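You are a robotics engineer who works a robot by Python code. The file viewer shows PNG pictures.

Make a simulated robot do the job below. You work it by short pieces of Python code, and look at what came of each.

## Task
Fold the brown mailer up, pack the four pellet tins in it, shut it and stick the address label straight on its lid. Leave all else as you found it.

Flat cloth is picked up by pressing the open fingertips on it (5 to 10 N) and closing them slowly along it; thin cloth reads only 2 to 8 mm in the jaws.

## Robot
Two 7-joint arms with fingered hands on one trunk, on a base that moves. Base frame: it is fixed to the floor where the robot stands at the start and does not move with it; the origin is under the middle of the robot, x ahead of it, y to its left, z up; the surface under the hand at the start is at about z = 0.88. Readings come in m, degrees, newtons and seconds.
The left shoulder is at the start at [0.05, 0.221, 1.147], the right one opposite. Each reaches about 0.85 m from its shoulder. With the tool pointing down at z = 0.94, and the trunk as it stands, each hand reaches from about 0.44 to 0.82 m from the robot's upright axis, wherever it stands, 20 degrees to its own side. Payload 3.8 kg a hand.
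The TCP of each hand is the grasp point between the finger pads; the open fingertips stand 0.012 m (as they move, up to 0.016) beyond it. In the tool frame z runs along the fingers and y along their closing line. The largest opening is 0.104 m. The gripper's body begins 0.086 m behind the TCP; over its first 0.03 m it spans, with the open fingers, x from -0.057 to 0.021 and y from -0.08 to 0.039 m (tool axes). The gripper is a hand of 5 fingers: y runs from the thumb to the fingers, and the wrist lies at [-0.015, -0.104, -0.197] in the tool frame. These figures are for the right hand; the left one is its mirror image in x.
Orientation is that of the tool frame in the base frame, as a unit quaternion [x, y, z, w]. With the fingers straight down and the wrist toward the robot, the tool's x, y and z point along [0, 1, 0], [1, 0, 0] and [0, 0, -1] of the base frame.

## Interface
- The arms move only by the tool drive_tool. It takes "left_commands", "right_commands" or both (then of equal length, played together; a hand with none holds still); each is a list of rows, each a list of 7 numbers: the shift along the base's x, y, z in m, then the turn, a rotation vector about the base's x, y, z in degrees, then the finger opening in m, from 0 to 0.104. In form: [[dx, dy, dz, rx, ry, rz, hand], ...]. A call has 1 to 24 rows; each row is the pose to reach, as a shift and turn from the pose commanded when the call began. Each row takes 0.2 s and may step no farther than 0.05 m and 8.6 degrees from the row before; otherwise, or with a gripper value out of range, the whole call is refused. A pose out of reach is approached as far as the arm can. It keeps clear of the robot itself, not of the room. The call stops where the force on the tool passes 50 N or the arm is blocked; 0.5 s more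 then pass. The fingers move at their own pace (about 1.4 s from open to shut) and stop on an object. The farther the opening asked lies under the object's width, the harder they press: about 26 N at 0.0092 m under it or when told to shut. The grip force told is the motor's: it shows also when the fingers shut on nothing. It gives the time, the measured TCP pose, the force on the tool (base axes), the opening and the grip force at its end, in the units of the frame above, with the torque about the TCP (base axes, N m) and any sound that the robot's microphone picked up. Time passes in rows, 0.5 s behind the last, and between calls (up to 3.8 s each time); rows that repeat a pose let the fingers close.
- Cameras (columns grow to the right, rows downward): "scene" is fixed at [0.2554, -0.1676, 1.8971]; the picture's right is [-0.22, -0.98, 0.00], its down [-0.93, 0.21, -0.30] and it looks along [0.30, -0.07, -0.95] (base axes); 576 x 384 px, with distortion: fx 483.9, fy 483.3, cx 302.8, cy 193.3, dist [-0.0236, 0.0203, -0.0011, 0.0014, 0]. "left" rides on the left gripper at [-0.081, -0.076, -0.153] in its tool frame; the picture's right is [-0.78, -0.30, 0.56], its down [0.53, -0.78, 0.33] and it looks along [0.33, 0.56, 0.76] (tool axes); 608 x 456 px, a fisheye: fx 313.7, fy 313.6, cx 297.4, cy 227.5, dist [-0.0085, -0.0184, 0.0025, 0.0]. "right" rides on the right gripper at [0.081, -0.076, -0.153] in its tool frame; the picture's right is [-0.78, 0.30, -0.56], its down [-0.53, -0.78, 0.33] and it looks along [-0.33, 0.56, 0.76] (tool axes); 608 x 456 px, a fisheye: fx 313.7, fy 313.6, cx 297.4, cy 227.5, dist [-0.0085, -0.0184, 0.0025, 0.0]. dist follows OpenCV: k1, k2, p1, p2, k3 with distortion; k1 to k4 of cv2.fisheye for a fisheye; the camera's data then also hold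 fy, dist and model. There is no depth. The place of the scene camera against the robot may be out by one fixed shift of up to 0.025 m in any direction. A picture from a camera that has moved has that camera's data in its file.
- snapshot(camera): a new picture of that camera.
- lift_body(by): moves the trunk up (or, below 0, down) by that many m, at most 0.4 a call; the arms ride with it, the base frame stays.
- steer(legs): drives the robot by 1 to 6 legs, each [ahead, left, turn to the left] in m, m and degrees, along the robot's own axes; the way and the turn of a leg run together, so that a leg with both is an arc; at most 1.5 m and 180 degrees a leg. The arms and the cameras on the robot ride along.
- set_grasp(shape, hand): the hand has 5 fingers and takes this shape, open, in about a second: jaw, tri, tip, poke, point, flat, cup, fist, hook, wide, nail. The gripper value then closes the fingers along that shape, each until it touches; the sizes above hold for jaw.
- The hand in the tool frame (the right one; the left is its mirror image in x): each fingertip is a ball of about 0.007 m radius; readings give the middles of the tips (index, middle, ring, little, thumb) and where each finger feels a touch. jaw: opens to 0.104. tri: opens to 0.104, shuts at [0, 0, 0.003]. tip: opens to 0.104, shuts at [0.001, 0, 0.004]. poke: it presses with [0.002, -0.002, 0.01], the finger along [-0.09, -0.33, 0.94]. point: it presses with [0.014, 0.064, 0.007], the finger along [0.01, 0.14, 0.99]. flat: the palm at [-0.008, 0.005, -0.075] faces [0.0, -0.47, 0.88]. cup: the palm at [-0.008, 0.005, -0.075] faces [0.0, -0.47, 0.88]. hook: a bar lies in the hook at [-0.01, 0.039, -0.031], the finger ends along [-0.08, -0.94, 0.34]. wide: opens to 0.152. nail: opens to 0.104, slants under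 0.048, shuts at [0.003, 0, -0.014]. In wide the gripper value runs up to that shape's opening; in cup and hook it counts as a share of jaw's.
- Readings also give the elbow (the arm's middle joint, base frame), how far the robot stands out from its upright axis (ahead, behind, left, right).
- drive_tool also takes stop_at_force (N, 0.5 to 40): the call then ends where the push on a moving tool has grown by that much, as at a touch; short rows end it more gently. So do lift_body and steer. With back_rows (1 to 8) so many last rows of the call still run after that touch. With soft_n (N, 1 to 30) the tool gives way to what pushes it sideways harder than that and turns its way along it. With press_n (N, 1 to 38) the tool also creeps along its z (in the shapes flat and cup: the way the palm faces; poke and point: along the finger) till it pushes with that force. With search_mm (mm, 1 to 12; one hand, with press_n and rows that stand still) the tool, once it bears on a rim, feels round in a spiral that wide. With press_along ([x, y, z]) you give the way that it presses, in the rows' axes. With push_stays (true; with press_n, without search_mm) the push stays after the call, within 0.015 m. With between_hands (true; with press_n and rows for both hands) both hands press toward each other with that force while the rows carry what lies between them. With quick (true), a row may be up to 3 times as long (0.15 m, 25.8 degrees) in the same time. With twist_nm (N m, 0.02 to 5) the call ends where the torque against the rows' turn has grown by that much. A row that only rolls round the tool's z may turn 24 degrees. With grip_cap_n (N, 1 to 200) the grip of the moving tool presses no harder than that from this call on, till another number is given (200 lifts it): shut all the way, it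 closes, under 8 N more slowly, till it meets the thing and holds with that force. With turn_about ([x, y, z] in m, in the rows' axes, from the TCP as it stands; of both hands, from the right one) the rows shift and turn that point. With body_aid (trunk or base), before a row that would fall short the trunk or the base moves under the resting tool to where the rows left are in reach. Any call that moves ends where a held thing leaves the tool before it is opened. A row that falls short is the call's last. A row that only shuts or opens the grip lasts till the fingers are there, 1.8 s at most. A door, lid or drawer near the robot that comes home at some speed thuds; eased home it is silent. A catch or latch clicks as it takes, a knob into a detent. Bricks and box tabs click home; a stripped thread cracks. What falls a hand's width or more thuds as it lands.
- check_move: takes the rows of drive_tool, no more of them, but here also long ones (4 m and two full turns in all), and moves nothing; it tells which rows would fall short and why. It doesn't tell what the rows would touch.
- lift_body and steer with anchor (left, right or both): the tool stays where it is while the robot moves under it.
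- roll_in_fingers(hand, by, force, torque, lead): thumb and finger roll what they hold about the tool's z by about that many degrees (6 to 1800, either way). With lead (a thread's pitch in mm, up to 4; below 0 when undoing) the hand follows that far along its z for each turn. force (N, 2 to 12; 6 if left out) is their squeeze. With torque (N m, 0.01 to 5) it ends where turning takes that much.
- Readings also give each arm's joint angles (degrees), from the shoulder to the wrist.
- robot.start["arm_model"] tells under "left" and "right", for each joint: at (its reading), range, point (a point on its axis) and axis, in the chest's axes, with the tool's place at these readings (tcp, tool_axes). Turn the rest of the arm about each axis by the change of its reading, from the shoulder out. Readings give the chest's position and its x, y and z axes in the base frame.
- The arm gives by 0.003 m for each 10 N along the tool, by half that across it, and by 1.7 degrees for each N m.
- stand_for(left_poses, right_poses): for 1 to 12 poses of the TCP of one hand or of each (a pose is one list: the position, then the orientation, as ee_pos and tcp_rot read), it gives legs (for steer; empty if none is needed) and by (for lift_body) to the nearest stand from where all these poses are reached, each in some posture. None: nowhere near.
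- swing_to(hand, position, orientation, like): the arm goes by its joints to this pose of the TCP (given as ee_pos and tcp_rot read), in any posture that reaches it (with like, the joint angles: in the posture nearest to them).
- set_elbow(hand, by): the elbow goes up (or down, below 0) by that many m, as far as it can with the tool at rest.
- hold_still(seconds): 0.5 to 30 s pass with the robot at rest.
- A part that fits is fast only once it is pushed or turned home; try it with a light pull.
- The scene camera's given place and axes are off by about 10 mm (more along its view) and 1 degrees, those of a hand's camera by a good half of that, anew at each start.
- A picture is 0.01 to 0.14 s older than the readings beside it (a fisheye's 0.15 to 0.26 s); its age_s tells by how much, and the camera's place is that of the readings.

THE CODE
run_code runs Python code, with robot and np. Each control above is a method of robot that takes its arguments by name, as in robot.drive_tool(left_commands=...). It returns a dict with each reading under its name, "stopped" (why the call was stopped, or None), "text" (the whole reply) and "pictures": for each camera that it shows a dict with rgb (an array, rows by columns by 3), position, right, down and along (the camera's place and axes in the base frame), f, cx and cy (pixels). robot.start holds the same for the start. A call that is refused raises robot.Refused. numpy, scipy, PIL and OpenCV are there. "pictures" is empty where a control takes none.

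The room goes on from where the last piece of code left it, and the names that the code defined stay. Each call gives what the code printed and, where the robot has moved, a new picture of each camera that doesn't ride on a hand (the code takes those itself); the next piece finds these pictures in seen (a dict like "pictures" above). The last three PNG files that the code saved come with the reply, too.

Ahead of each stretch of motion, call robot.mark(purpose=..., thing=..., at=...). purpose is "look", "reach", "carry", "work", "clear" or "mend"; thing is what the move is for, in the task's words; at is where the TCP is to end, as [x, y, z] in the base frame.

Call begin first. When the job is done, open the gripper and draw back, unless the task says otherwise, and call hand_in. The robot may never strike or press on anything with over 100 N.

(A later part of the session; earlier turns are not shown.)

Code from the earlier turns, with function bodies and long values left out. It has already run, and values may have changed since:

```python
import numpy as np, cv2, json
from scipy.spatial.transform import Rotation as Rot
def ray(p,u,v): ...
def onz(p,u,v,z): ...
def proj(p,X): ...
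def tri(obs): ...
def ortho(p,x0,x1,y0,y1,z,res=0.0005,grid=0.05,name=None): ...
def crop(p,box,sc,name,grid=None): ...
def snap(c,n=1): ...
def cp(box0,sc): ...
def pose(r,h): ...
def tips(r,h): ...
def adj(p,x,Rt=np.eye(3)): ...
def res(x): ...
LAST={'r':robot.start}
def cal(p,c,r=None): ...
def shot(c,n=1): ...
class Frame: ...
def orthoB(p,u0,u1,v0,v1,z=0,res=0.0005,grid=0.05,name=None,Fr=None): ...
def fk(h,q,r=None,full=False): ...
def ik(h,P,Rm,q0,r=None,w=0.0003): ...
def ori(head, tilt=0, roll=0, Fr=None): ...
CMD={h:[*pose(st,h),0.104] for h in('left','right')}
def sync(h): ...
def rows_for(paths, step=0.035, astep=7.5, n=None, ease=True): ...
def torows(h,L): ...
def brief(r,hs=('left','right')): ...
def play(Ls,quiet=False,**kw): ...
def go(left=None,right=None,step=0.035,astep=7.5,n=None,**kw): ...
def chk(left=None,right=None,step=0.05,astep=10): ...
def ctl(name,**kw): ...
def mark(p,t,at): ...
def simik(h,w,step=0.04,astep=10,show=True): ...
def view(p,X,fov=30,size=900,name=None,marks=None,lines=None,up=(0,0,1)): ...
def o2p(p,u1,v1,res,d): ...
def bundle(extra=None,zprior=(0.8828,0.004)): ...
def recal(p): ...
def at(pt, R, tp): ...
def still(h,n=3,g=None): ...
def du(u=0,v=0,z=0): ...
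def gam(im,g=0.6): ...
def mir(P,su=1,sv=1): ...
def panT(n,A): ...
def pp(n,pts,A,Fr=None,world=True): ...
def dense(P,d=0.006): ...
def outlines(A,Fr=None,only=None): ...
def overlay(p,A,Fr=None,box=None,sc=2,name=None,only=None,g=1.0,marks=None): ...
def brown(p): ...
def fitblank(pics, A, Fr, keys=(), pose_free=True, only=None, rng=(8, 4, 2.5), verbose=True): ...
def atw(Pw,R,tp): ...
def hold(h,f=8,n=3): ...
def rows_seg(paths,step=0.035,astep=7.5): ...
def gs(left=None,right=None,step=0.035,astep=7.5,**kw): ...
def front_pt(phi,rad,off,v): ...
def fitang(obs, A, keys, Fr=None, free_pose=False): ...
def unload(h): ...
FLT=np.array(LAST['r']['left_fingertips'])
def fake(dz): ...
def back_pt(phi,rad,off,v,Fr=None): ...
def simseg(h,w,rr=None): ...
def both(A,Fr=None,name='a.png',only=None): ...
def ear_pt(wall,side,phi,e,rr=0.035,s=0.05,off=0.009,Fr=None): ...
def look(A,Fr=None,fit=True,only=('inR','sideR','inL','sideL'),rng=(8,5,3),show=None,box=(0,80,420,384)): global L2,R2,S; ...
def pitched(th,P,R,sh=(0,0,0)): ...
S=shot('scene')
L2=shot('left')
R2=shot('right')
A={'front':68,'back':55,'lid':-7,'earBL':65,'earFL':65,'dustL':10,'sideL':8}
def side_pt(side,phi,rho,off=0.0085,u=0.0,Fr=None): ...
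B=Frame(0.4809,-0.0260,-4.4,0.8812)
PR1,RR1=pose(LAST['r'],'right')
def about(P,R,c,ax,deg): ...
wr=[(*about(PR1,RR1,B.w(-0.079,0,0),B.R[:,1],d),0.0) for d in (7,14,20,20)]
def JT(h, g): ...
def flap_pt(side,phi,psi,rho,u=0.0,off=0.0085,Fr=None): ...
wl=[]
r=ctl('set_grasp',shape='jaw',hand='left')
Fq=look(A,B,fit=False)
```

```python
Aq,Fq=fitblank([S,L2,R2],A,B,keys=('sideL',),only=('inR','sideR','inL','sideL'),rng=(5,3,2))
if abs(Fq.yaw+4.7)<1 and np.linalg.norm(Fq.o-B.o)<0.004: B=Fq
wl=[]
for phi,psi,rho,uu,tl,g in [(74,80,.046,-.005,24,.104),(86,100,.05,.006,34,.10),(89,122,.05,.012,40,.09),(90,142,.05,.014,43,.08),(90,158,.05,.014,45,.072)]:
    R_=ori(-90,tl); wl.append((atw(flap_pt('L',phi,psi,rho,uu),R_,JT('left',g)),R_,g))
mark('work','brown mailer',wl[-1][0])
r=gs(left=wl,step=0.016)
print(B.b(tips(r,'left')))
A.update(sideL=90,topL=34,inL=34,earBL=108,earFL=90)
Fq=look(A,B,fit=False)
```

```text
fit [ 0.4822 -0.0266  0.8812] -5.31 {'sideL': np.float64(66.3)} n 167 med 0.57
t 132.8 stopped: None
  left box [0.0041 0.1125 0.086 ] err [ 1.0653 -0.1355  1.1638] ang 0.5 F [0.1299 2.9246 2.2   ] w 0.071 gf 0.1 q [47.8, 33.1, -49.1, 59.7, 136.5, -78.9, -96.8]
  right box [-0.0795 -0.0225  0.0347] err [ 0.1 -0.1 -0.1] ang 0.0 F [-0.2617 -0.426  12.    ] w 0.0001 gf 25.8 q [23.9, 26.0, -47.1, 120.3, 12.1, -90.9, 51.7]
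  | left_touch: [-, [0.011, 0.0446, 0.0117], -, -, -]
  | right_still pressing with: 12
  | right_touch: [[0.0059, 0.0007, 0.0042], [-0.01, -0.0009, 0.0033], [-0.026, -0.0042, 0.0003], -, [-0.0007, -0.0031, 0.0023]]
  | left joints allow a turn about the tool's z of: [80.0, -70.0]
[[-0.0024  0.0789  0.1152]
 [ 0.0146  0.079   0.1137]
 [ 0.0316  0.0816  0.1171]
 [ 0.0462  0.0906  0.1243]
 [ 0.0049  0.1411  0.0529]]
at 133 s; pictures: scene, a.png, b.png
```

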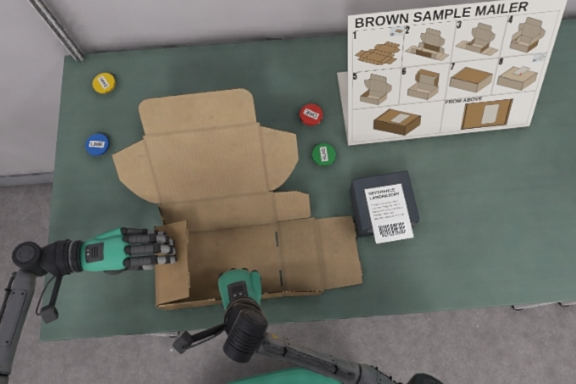

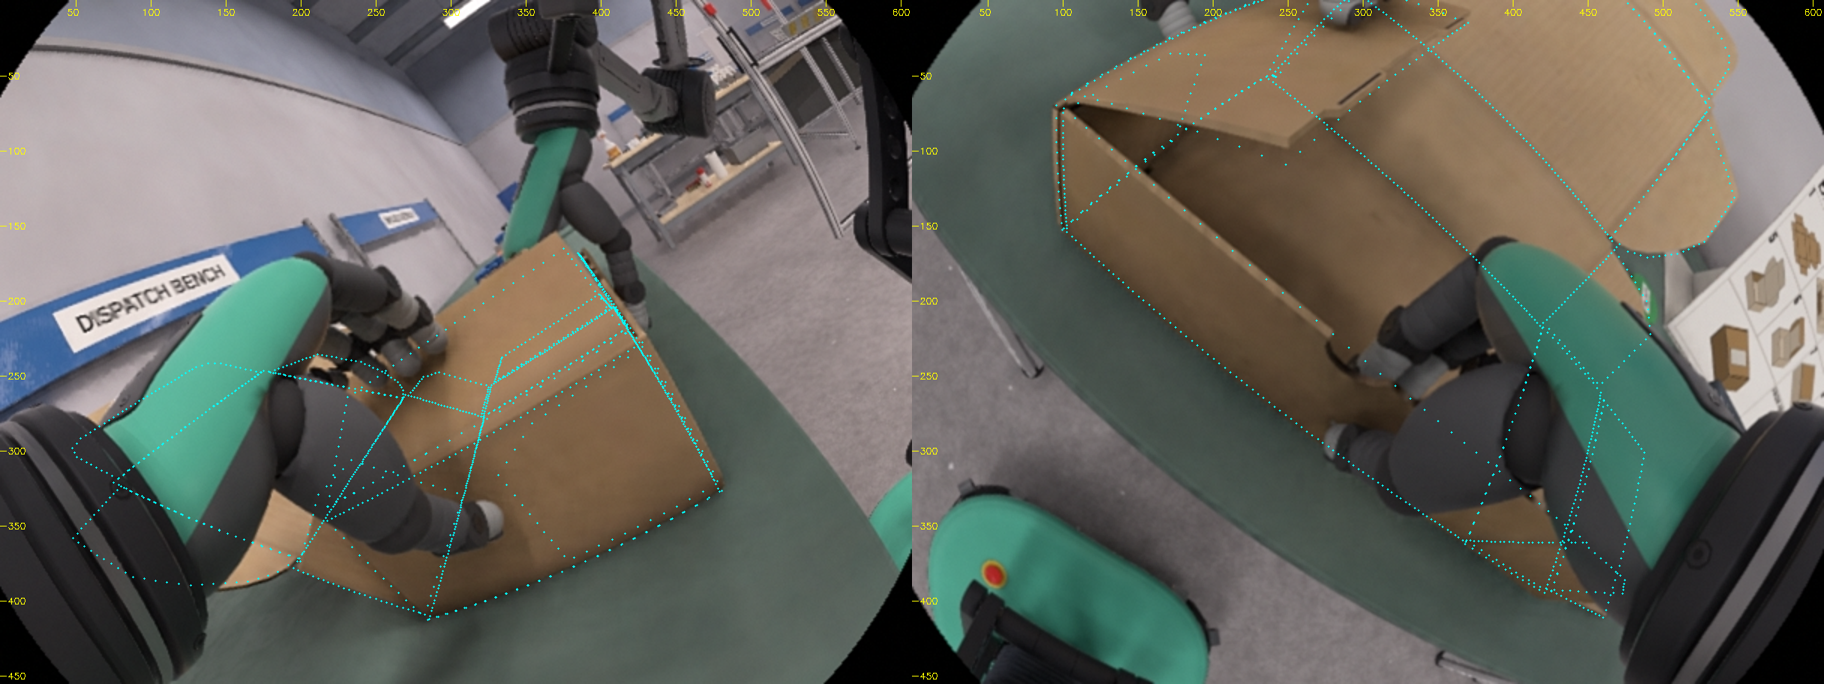

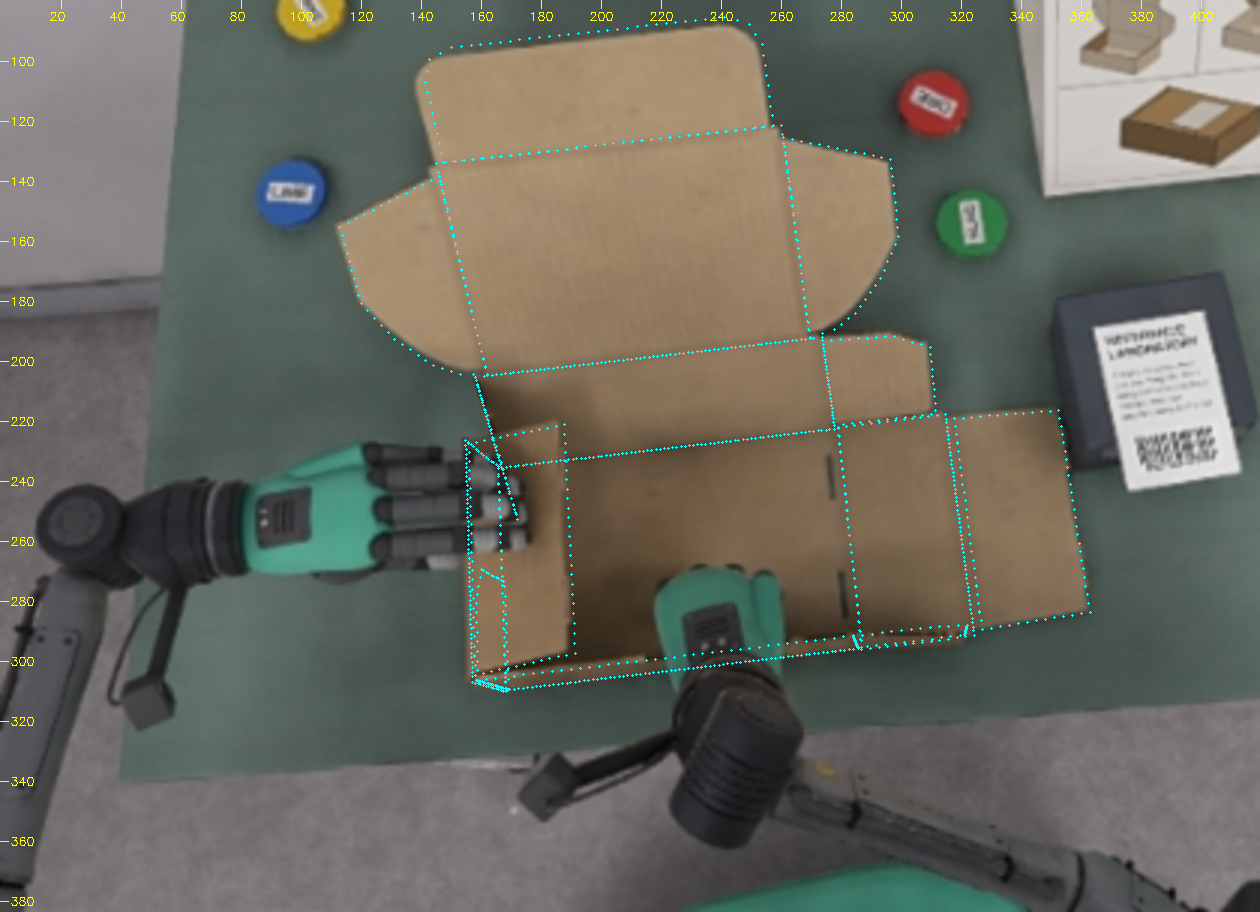

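```python
B=Frame(0.4816,-0.0263,-4.85,0.8812)
def JT(h,g): return np.array([0.011 if h=='left' else -0.011,0.007+g/2,0.0045])
R_=ori(-90,42); g=0.064
wl=[(atw(B.w(0.014,0.0745,0.0965),R_,JT('left',g)),R_,g)]
print(B.b(wl[-1][0]+R_@np.array([0,-0.008-g/2,0.004])))
mark('work','brown mailer',wl[-1][0])
r=gs(left=wl+wl+wl,step=0.006)
print(B.b(tips(r,'left')))
A.update(sideL=90,topL=40,inL=40,earBL=120,earFL=90)
Fq=look(A,B,fit=False)
```

```text
[0.003  0.1335 0.044 ]
t 134.2 stopped: None
  left box [0.0049 0.1085 0.0768] err [2.107  1.8412 3.0519] ang 0.6 F [0.927  2.0858 4.3   ] w 0.0645 gf 0.1 q [47.3, 33.7, -50.0, 61.9, 134.4, -76.3, -96.0]
  right box [-0.079  -0.0223  0.0346] err [ 0.1 -0.2 -0.2] ang 0.1 F [-0.8291 -0.8732 12.6   ] w 0.0001 gf 25.5 q [23.9, 26.0, -47.1, 120.2, 12.1, -90.8, 51.6]
  | left_mean force: [0.88, 2.46, 4.96]
  | left_touch: [[-0.0061, 0.0357, 0.0102], [0.0105, 0.0398, 0.0118], -, -, -]
  | right_mean force: [-0.99, -1.17, 11.73]
  | right_still pressing with: 12
  | right_touch: [[0.0063, 0.0015, 0.0026], [-0.0101, -0.0013, 0.0036], [-0.0271, -0.0039, -0.0013], -, [-0.0007, -0.0027, 0.0026]]
  | left joints allow a turn about the tool's z of: [80.0, -60.0]
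[[-0.0014  0.0772  0.1003]
 [ 0.0161  0.0765  0.1013]
 [ 0.0322  0.079   0.1038]
 [ 0.0478  0.0851  0.1149]
 [ 0.0054  0.136   0.0475]]
at 134 s; pictures: scene, a.png, b.png
```

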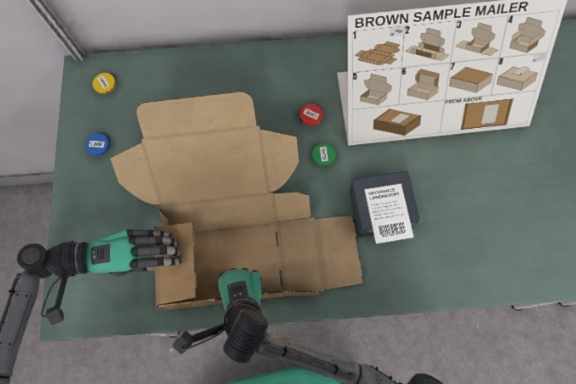

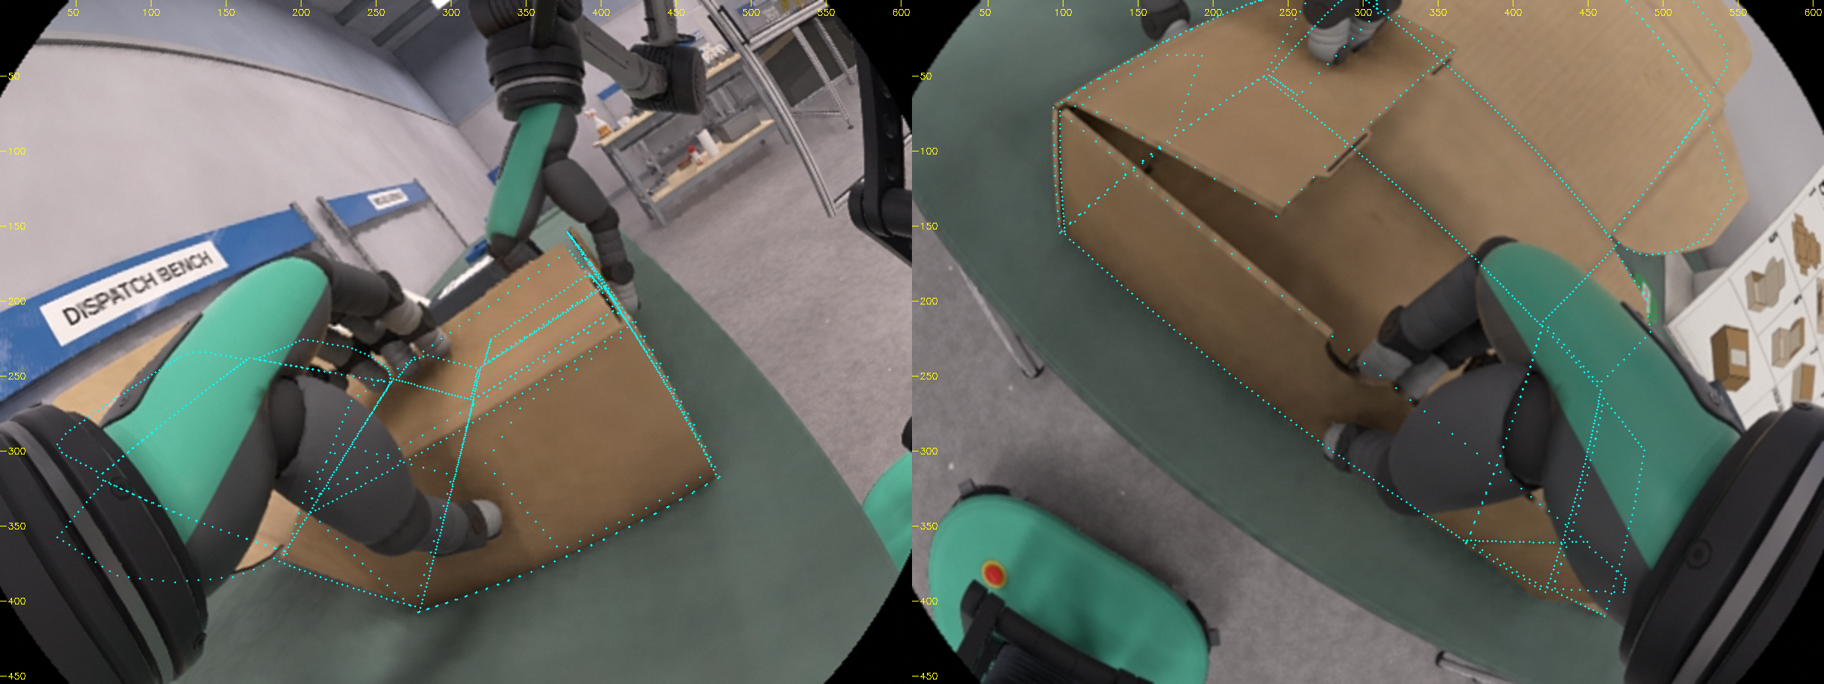

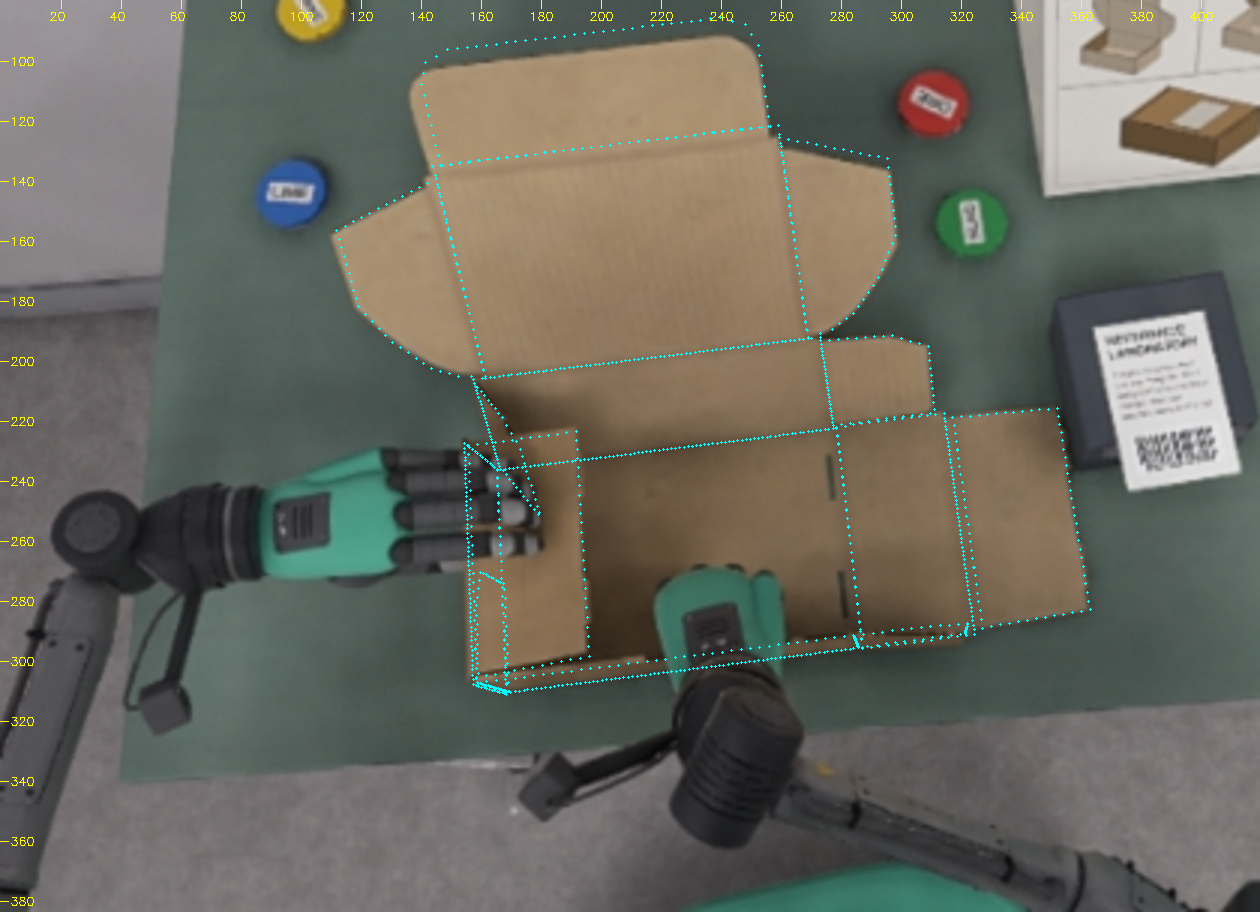

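```python
Aq,_=fitblank([S,R2],A,B,keys=('back','lid','tuck'),pose_free=False,only=('tuck','dustR','earBR'),rng=(6,4,2))
E=B.b(pp('tuck',[(0.386,-0.04)],Aq,B))[0]; print(E, np.hypot(E[0]-0.079,E[2]), np.degrees(np.arctan2(E[2],E[0]-0.079)))
overlay(R2,Aq,B,sc=2,name='a.png',only=['tuck','dustR','earBR','lid','back'])
rE=np.hypot(E[0]-0.079,E[2]); thE=np.degrees(np.arctan2(E[2],E[0]-0.079))
g=0.04; CP=np.array([-0.011,0.026,-0.010])
def arc(th,rad,v): return B.w(0.079+rad*np.cos(np.radians(th)),v,rad*np.sin(np.radians(th)))
PR,RR=pose(LAST['r'],'right')
Ra=ori(6,0); Rb=ori(8,16)
w1=[(PR+B.R@[0,0,0.002],RR,0.035),(PR+B.R@[-0.002,0,0.045],RR,0.04),(B.w(-0.07,-0.03,0.125),Ra,g),(B.w(0.08,-0.04,0.235),Rb,g),
    (atw(B.w(E[0]-0.03,-0.04,E[2]+0.05),Rb,CP),Rb,g),(atw(B.w(E[0]+0.017,-0.04,E[2]+0.035),Rb,CP),Rb,g),(atw(B.w(E[0]+0.015,-0.04,E[2]-0.004),Rb,CP),Rb,g)]
w2=[(atw(arc(th,rE-d,-0.04),ori(hd,tl),CP),ori(hd,tl),g) for th,d,hd,tl in [(thE+2,0.002,7,14),(58,0.004,5,10),(68,0.005,3,6),(78,0.006,2,4),(87,0.007,2,4)]]
simseg('right',w1+w2)
chk(right=w1+w2)
```

```text
fit [ 0.4816 -0.0263  0.8812] -4.85 {'back': np.float64(49.8), 'lid': np.float64(0.1), 'tuck': np.float64(3.6)} n 141 med 0.34
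[ 0.2732 -0.04    0.2376] 0.3068895151812711 50.735149317476335
[-0.079 -0.022  0.037] [ 24.  26. -47. 121.  12. -91.  52.] 0.0000 0.0 elb [ 0.14  -0.329  1.018] ws 0.359
[-0.081 -0.022  0.08 ] [ 27.  25. -45. 124.  15. -98.  51.] 0.0000 0.0 elb [ 0.156 -0.323  1.024] ws 0.343
[-0.07  -0.03   0.125] [  32.   24.  -45.  128.   12. -105.   51.] 0.0000 0.0 elb [ 0.177 -0.319  1.035] ws 0.329
[ 0.08  -0.04   0.235] [ 49.  22. -38. 110.  15. -90.  40.] 0.0000 0.0 elb [ 0.24  -0.312  1.09 ] ws 0.403
[ 0.22  -0.032  0.271] [ 68.  10. -37.  71.  19. -74.  29.] 0.0000 0.0 elb [ 0.295 -0.256  1.164] ws 0.539
[ 0.267 -0.032  0.256] [ 74.   5. -38.  52.  19. -64.  25.] 0.0000 0.0 elb [ 0.305 -0.23   1.192] ws 0.583
[ 0.265 -0.032  0.217] [ 69.   6. -39.  54.  18. -61.  26.] 0.0000 0.0 elb [ 0.299 -0.233  1.171] ws 0.580
[ 0.24  -0.032  0.227] [ 68.   8. -38.  62.  18. -68.  29.] 0.0000 0.0 elb [ 0.295 -0.243  1.162] ws 0.562
[ 0.215 -0.031  0.243] [ 68.   8. -38.  66.  18. -77.  31.] 0.0000 0.0 elb [ 0.297 -0.244  1.166] ws 0.552
[ 0.167 -0.03   0.267] [ 68.   9. -37.  77.  20. -90.  34.] 0.0000 0.0 elb [ 0.295 -0.251  1.163] ws 0.524
[ 0.116 -0.03   0.283] [  65.   11.  -37.   88.   20. -101.   38.] 0.0000 0.0 elb [ 0.29  -0.259  1.153] ws 0.487
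[ 0.069 -0.03   0.288] [  62.   13.  -36.  100.   21. -108.   41.] 0.0000 0.0 elb [ 0.282 -0.267  1.138] ws 0.446
every row is in reach
right fingertips at the last pose, as now bent (base frame): [[0.554, -0.058, 1.159], [0.553, -0.073, 1.159], [0.549, -0.09, 1.163], [0.548, -0.105, 1.175], [0.542, -0.063, 1.159]]
at 134 s; pictures: scene, a.png
```

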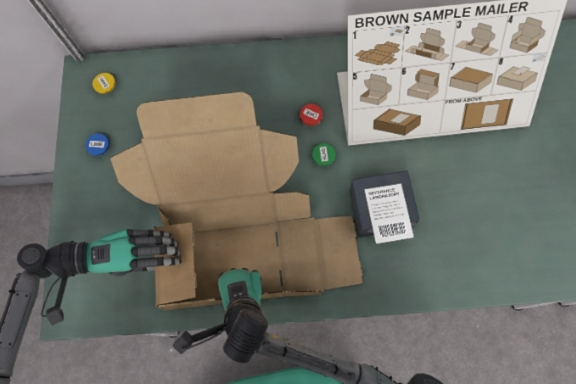

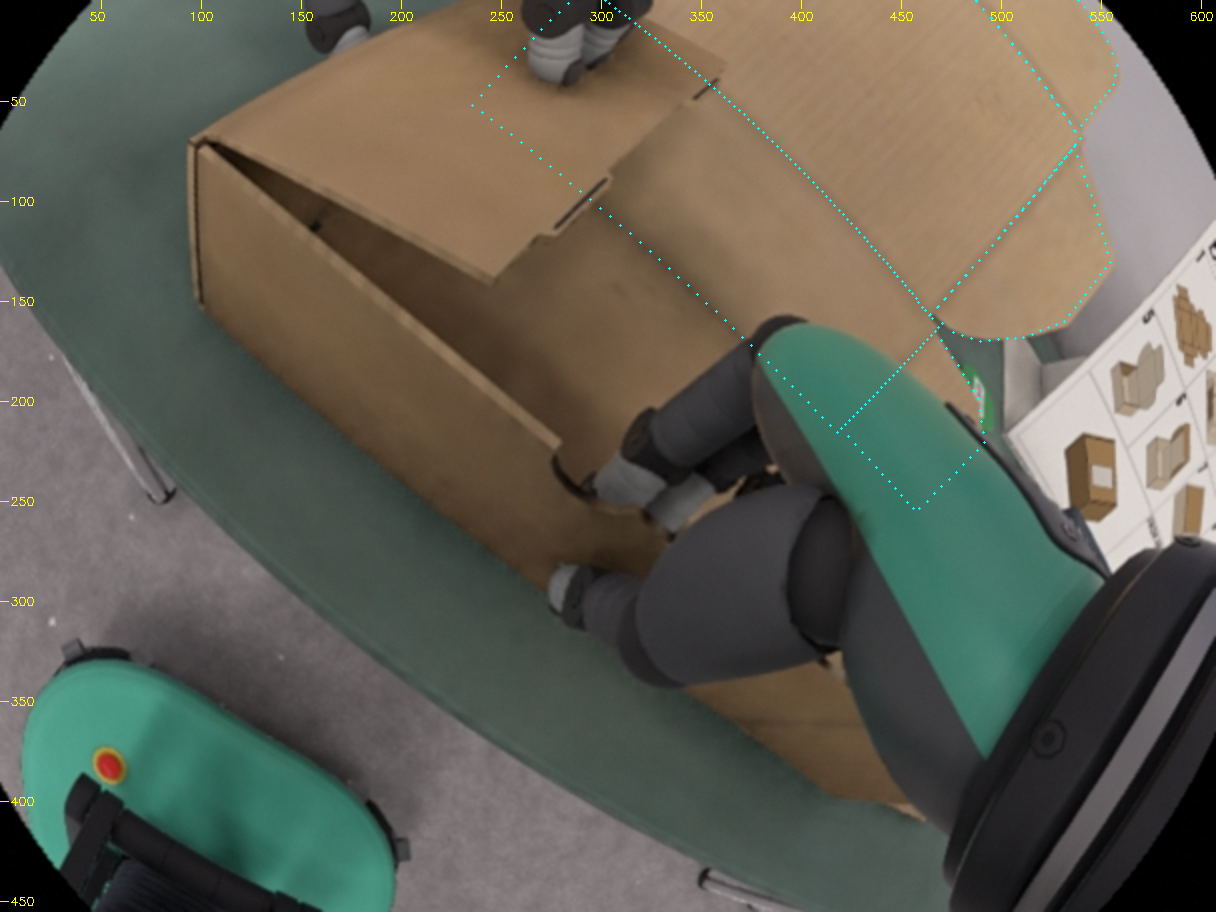

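```python
A.update(back=Aq['back'],lid=Aq['lid'],tuck=Aq['tuck'])
g=0.055; CP=np.array([-0.011,0.033,-0.010])
Ra=ori(6,0); Rb=ori(8,15)
w1=[(PR+B.R@[0,0,0.002],RR,0.03),(PR+B.R@[-0.003,0,0.02],RR,0.045),(PR+B.R@[-0.003,0,0.06],RR,g),(B.w(-0.06,-0.03,0.135),Ra,g),(B.w(0.08,-0.04,0.235),Rb,g),
    (atw(B.w(E[0]-0.03,-0.04,E[2]+0.05),Rb,CP),Rb,g),(atw(B.w(E[0]+0.015,-0.04,E[2]+0.036),Rb,CP),Rb,g),(atw(B.w(E[0]+0.014,-0.04,E[2]-0.003),Rb,CP),Rb,g)]
unload('right')
mark('reach','brown mailer',w1[-1][0])
r=gs(right=w1,step=[0.004,0.01,0.022,0.035,0.04,0.04,0.025,0.02])
A['front']=84
Fq=look(A,B,only=('inR','sideR','inL'))
```

```text
t 138.9 stopped: None
  left box [0.0055 0.1082 0.0741] err [2.607  1.5412 0.3519] ang 0.8 F [-0.8328  1.5351  4.6   ] w 0.0639 gf 0.1 q [47.3, 33.6, -50.0, 62.0, 134.3, -76.3, -95.9]
  right box [ 0.2577 -0.0336  0.2176] err [ 0.9257 -0.5325  1.1976] ang 0.7 F [0.7802 0.2669 0.6   ] w 0.0547 gf 0.1 q [68.5, 5.9, -36.7, 55.8, 17.0, -64.0, 25.4]
  | left_touch: [-, [0.0113, 0.0389, 0.0117], -, -, -]
  | right joints allow a turn about the tool's z of: [50.0, -50.0]
fit [ 0.4725 -0.0245  0.8812] -2.33 {} n 72 med 0.73
at 139 s; pictures: scene, a.png, b.png
```

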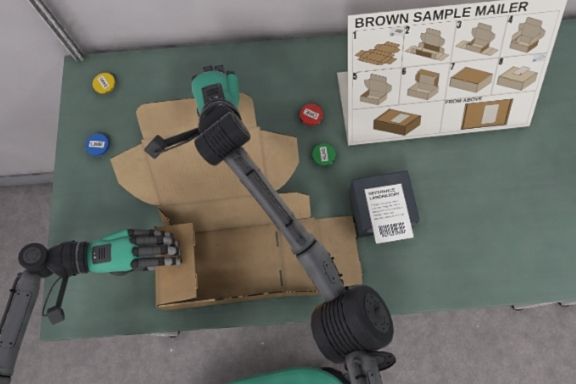

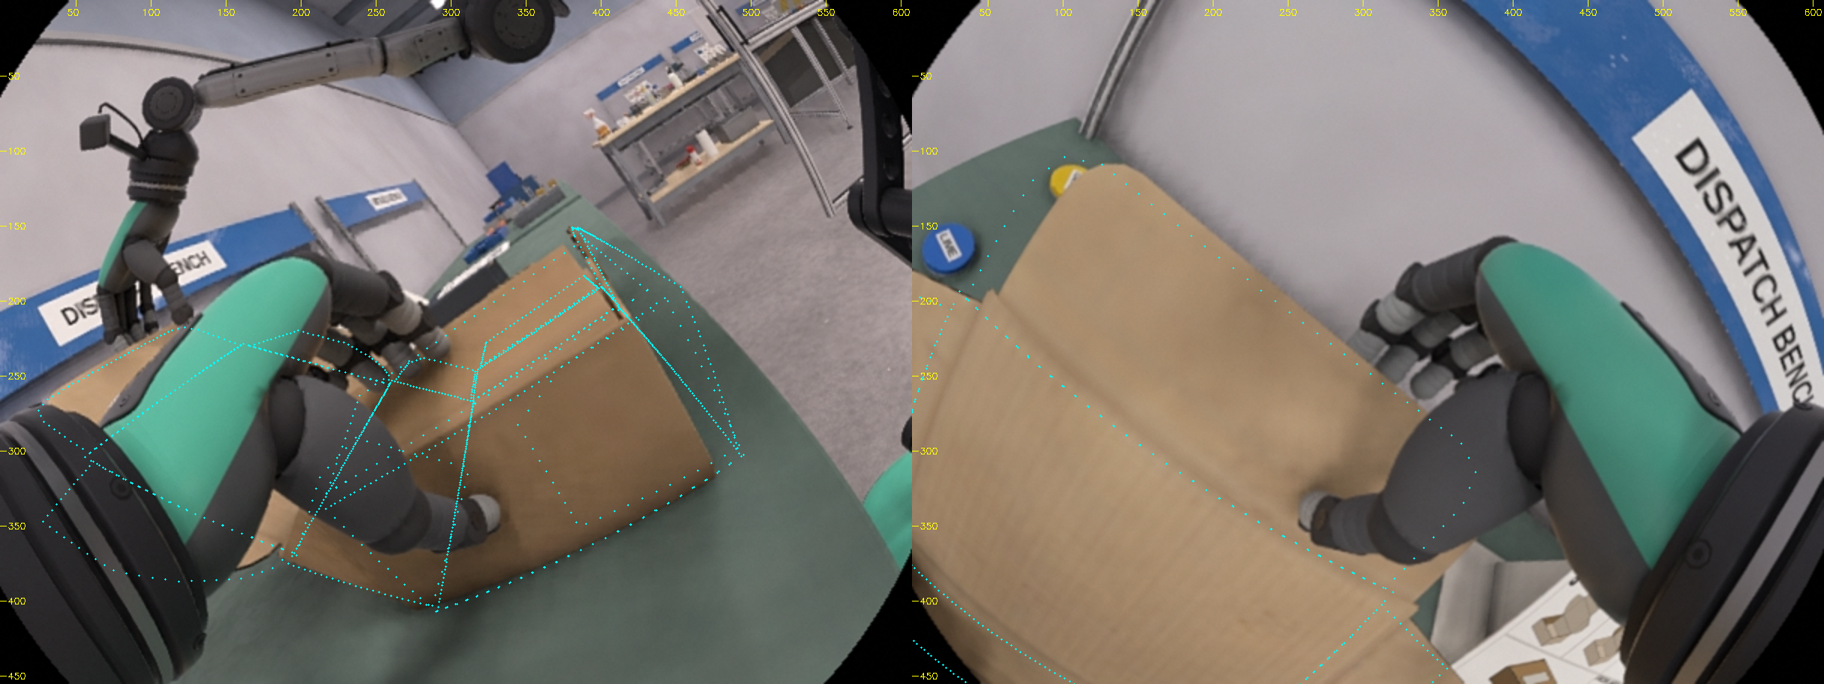

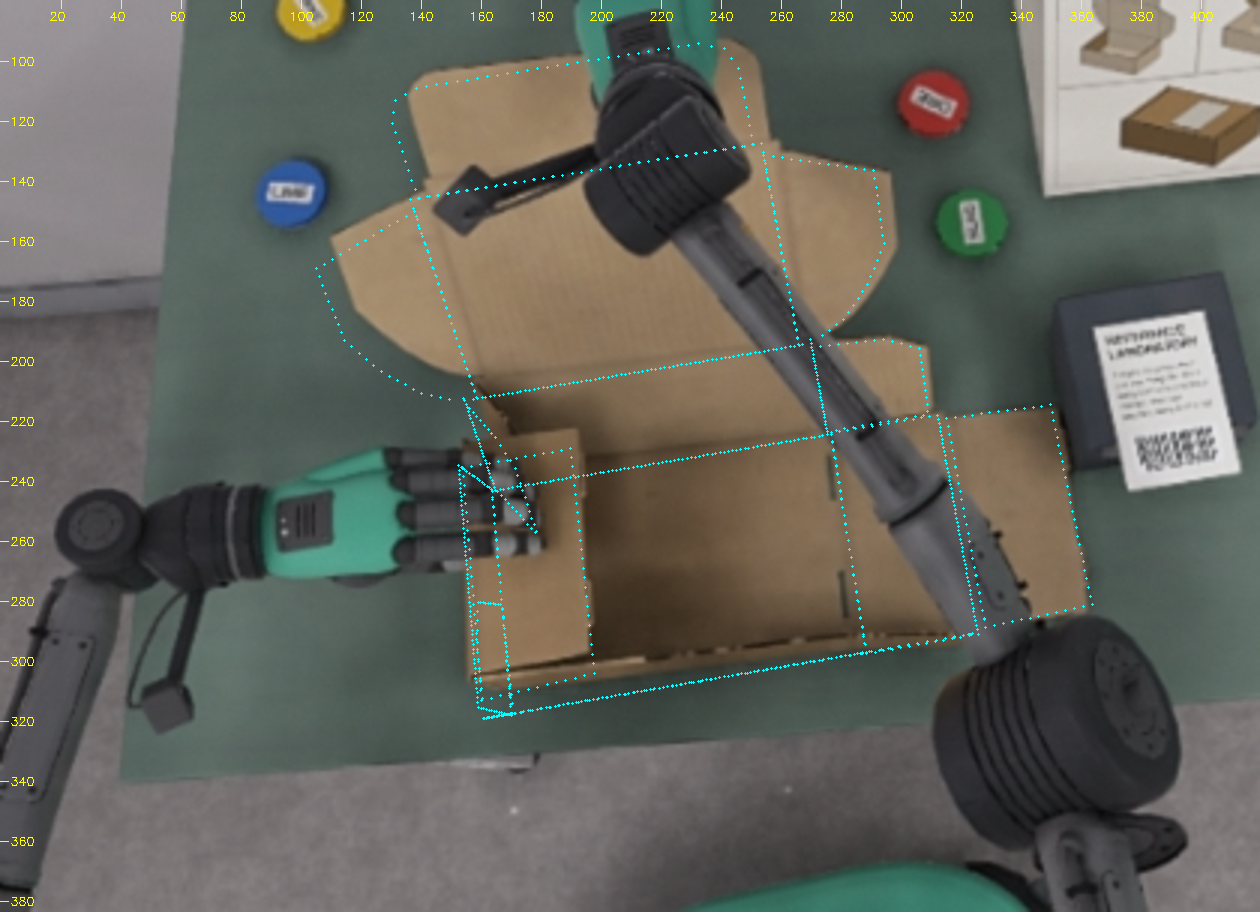

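```python
w2=[(atw(arc(th,rE-d,-0.04),ori(hd,tl),CP),ori(hd,tl),g) for th,d,hd,tl in [(thE+2,0.004,7,13),(60,0.007,5,10),(70,0.008,3,6),(80,0.009,2,4),(90,0.010,2,4)]]
mark('work','brown mailer',w2[-1][0])
r=gs(right=w2,step=0.02)
A.update(front=90,back=86,lid=5,earBL=100)
Fq=look(A,B,fit=False)
```

```text
t 141.9 stopped: None
  left box [0.006  0.107  0.0737] err [ 3.007   0.2412 -0.0481] ang 0.5 F [-0.1993 -0.0169  1.4   ] w 0.064 gf 0.0 q [47.3, 33.5, -50.2, 61.8, 134.1, -76.2, -95.9]
  right box [ 0.0472 -0.0319  0.2846] err [ 0.6    -1.8525 -0.0119] ang 0.3 F [-0.1757  0.8883  1.    ] w 0.0547 gf 0.1 q [61.9, 15.9, -39.2, 105.3, 23.6, -110.1, 45.8]
  | left_touch: [-, [0.0119, 0.0388, 0.0121], -, -, -]
  | right joints allow a turn about the tool's z of: [120.0, -150.0]
at 142 s; pictures: scene, a.png, b.png
```

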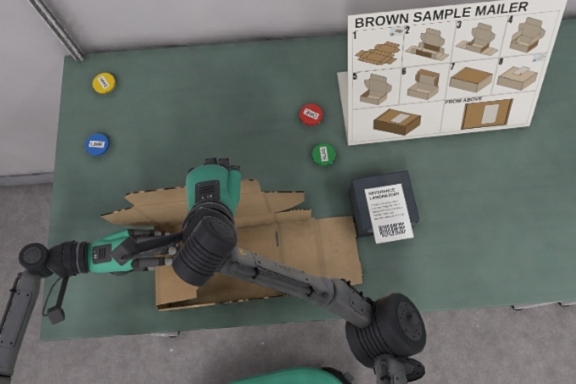

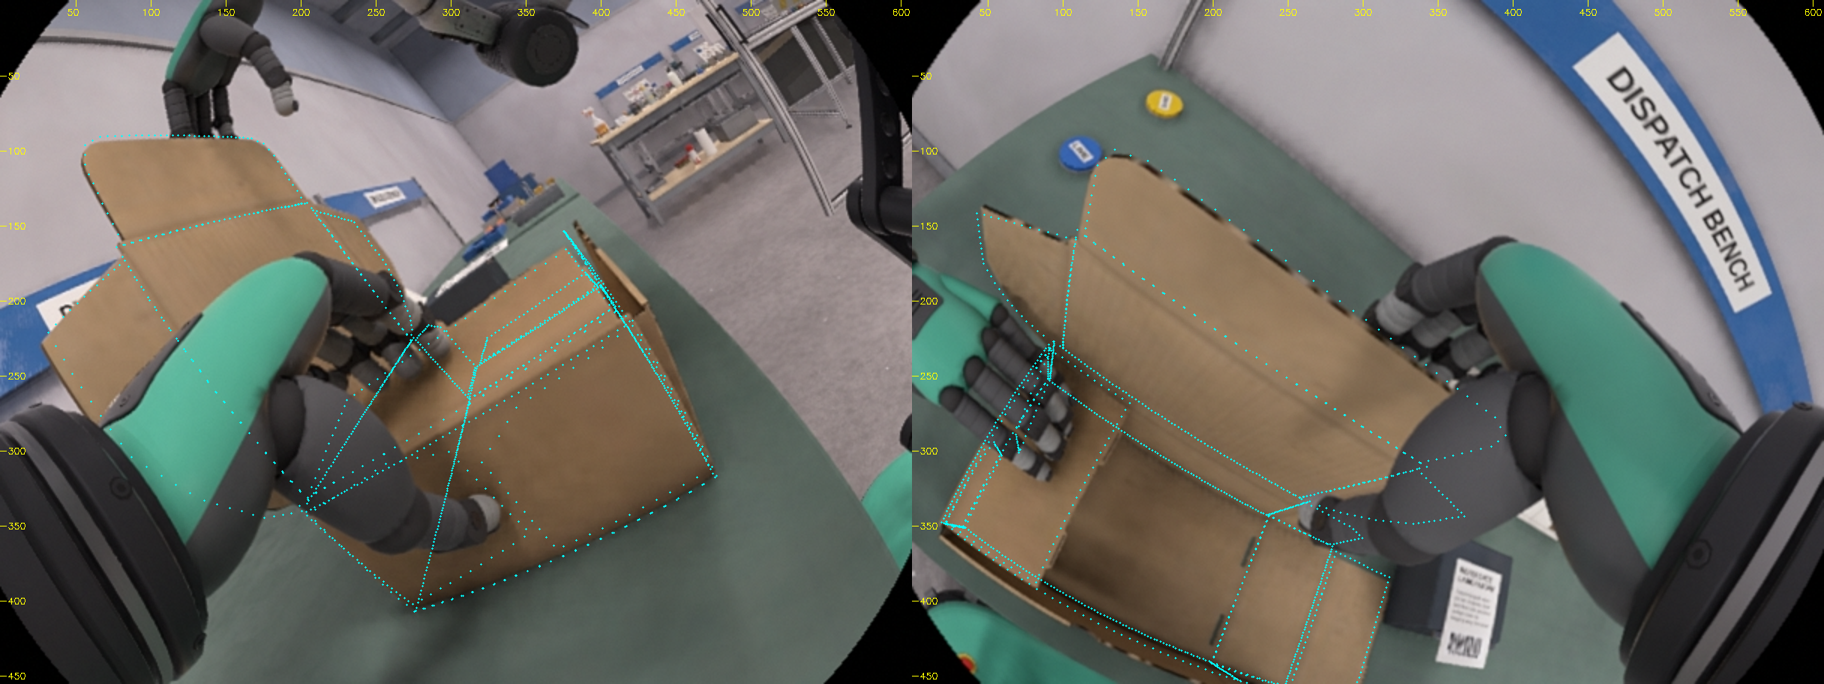

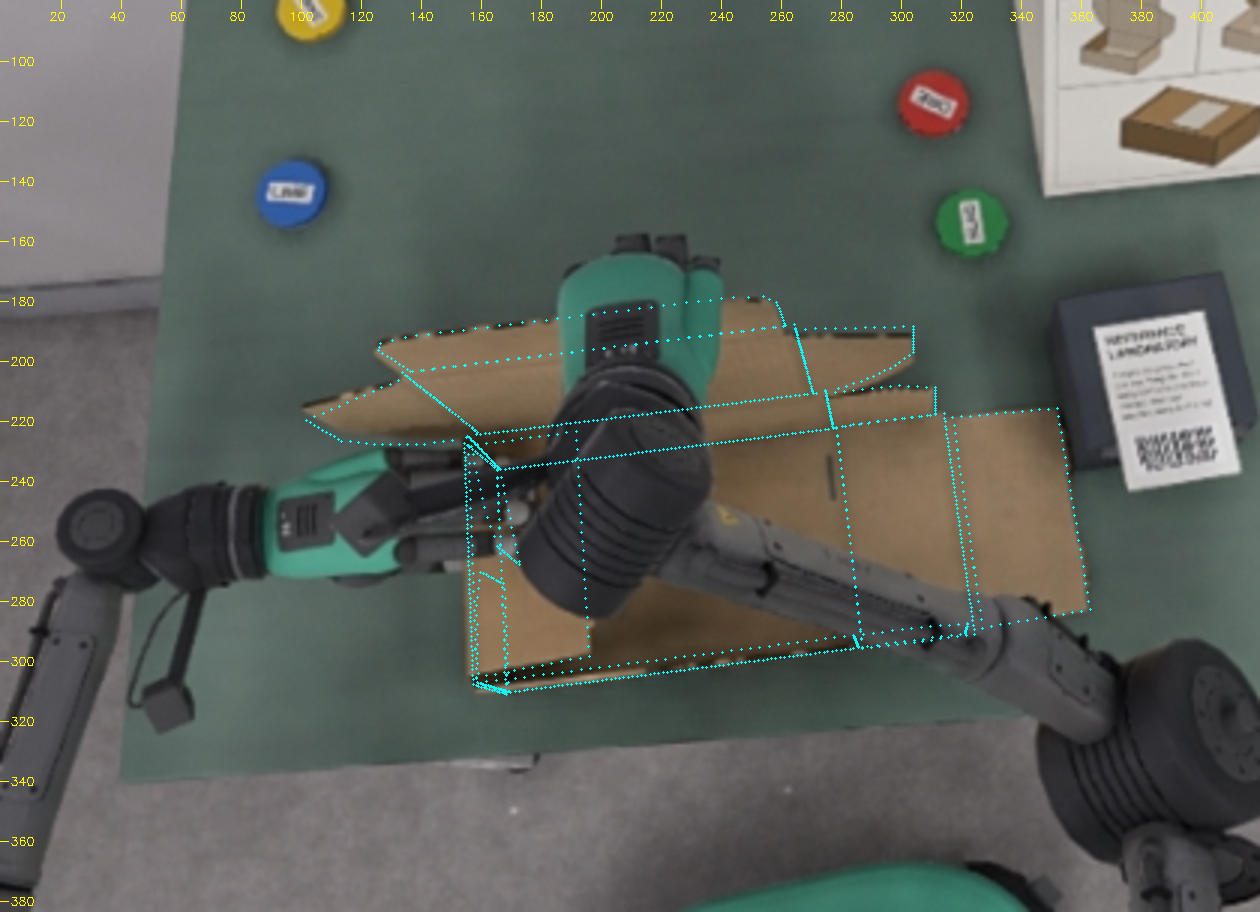

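```python
def roll_pose(h,psi,rho,zt,u=0.014,vt=0.132,Fr=None,head=None):
    Fr=Fr or B; side='L' if h=='left' else 'R'; sv=1 if h=='left' else -1
    f=Fr.b(flap_pt(side,90,psi,rho,u,Fr=Fr)); dv=vt-sv*f[1]; dz=f[2]-zt
    g=max(0.0,np.hypot(dv,dz)-0.015); R_=ori(-90*sv if head is None else head,np.degrees(np.arctan2(dz,dv)),0,Fr)
    return (atw(Fr.w(f),R_,JT(h,g)),R_,g)
wl=[roll_pose('left',*a) for a in [(186,.046,.045),(205,.047,.042),(222,.047,.039),(238,.047,.036)]]
simseg('left',wl); print([round(w[2],4) for w in wl])
mark('work','brown mailer',wl[-1][0])
r=gs(left=wl,step=0.008,astep=4,grip_cap_n=14)
print(B.b(tips(r,'left')))
A.update(front=85,topL=74,inL=74,earBL=90)
Fq=look(A,B,fit=False)
```

```text
[0.003 0.104 0.07 ] [ 49.  36. -53.  68. 129. -72. -90.] 0.0000 0.0 elb [0.215 0.374 1.104] ws 0.549
[0.003 0.104 0.06 ] [ 53.  37. -58.  72. 121. -68. -83.] 0.0000 0.0 elb [0.222 0.378 1.117] ws 0.537
[0.003 0.106 0.052] [ 56.  37. -62.  74. 114. -67. -77.] 0.0000 0.0 elb [0.228 0.379 1.126] ws 0.530
[0.003 0.109 0.045] [ 58.  37. -65.  76. 109. -67. -73.] 0.0000 0.0 elb [0.233 0.377 1.134] ws 0.526
[np.float64(0.0574), np.float64(0.0508), np.float64(0.0421), np.float64(0.0322)]
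t 144.2 stopped: None
  left box [0.0057 0.1079 0.0453] err [ 2.5818 -1.512   0.3857] ang 0.3 F [0.4559 0.5405 3.2   ] w 0.0371 gf 5.8 q [58.9, 37.2, -65.5, 75.3, 109.4, -66.6, -73.2]
  right box [ 0.0477 -0.0319  0.2851] err [ 1.1    -1.8525  0.4881] ang 0.3 F [-0.3732 -0.3327  0.3   ] w 0.0547 gf 0.1 q [62.1, 15.8, -39.2, 105.0, 23.8, -110.2, 45.6]
  | left_touch: [[-0.0065, 0.0209, 0.0064], [0.0111, 0.0211, 0.006], -, -, [-0.0003, -0.0166, 0.0037]]
  | left joints allow a turn about the tool's z of: [110.0, -220.0]
[[-0.0005  0.0817  0.046 ]
 [ 0.0168  0.0819  0.0478]
 [ 0.0336  0.0837  0.0503]
 [ 0.0491  0.0862  0.062 ]
 [ 0.0056  0.1308  0.0383]]
at 145 s; pictures: scene, a.png, b.png
```

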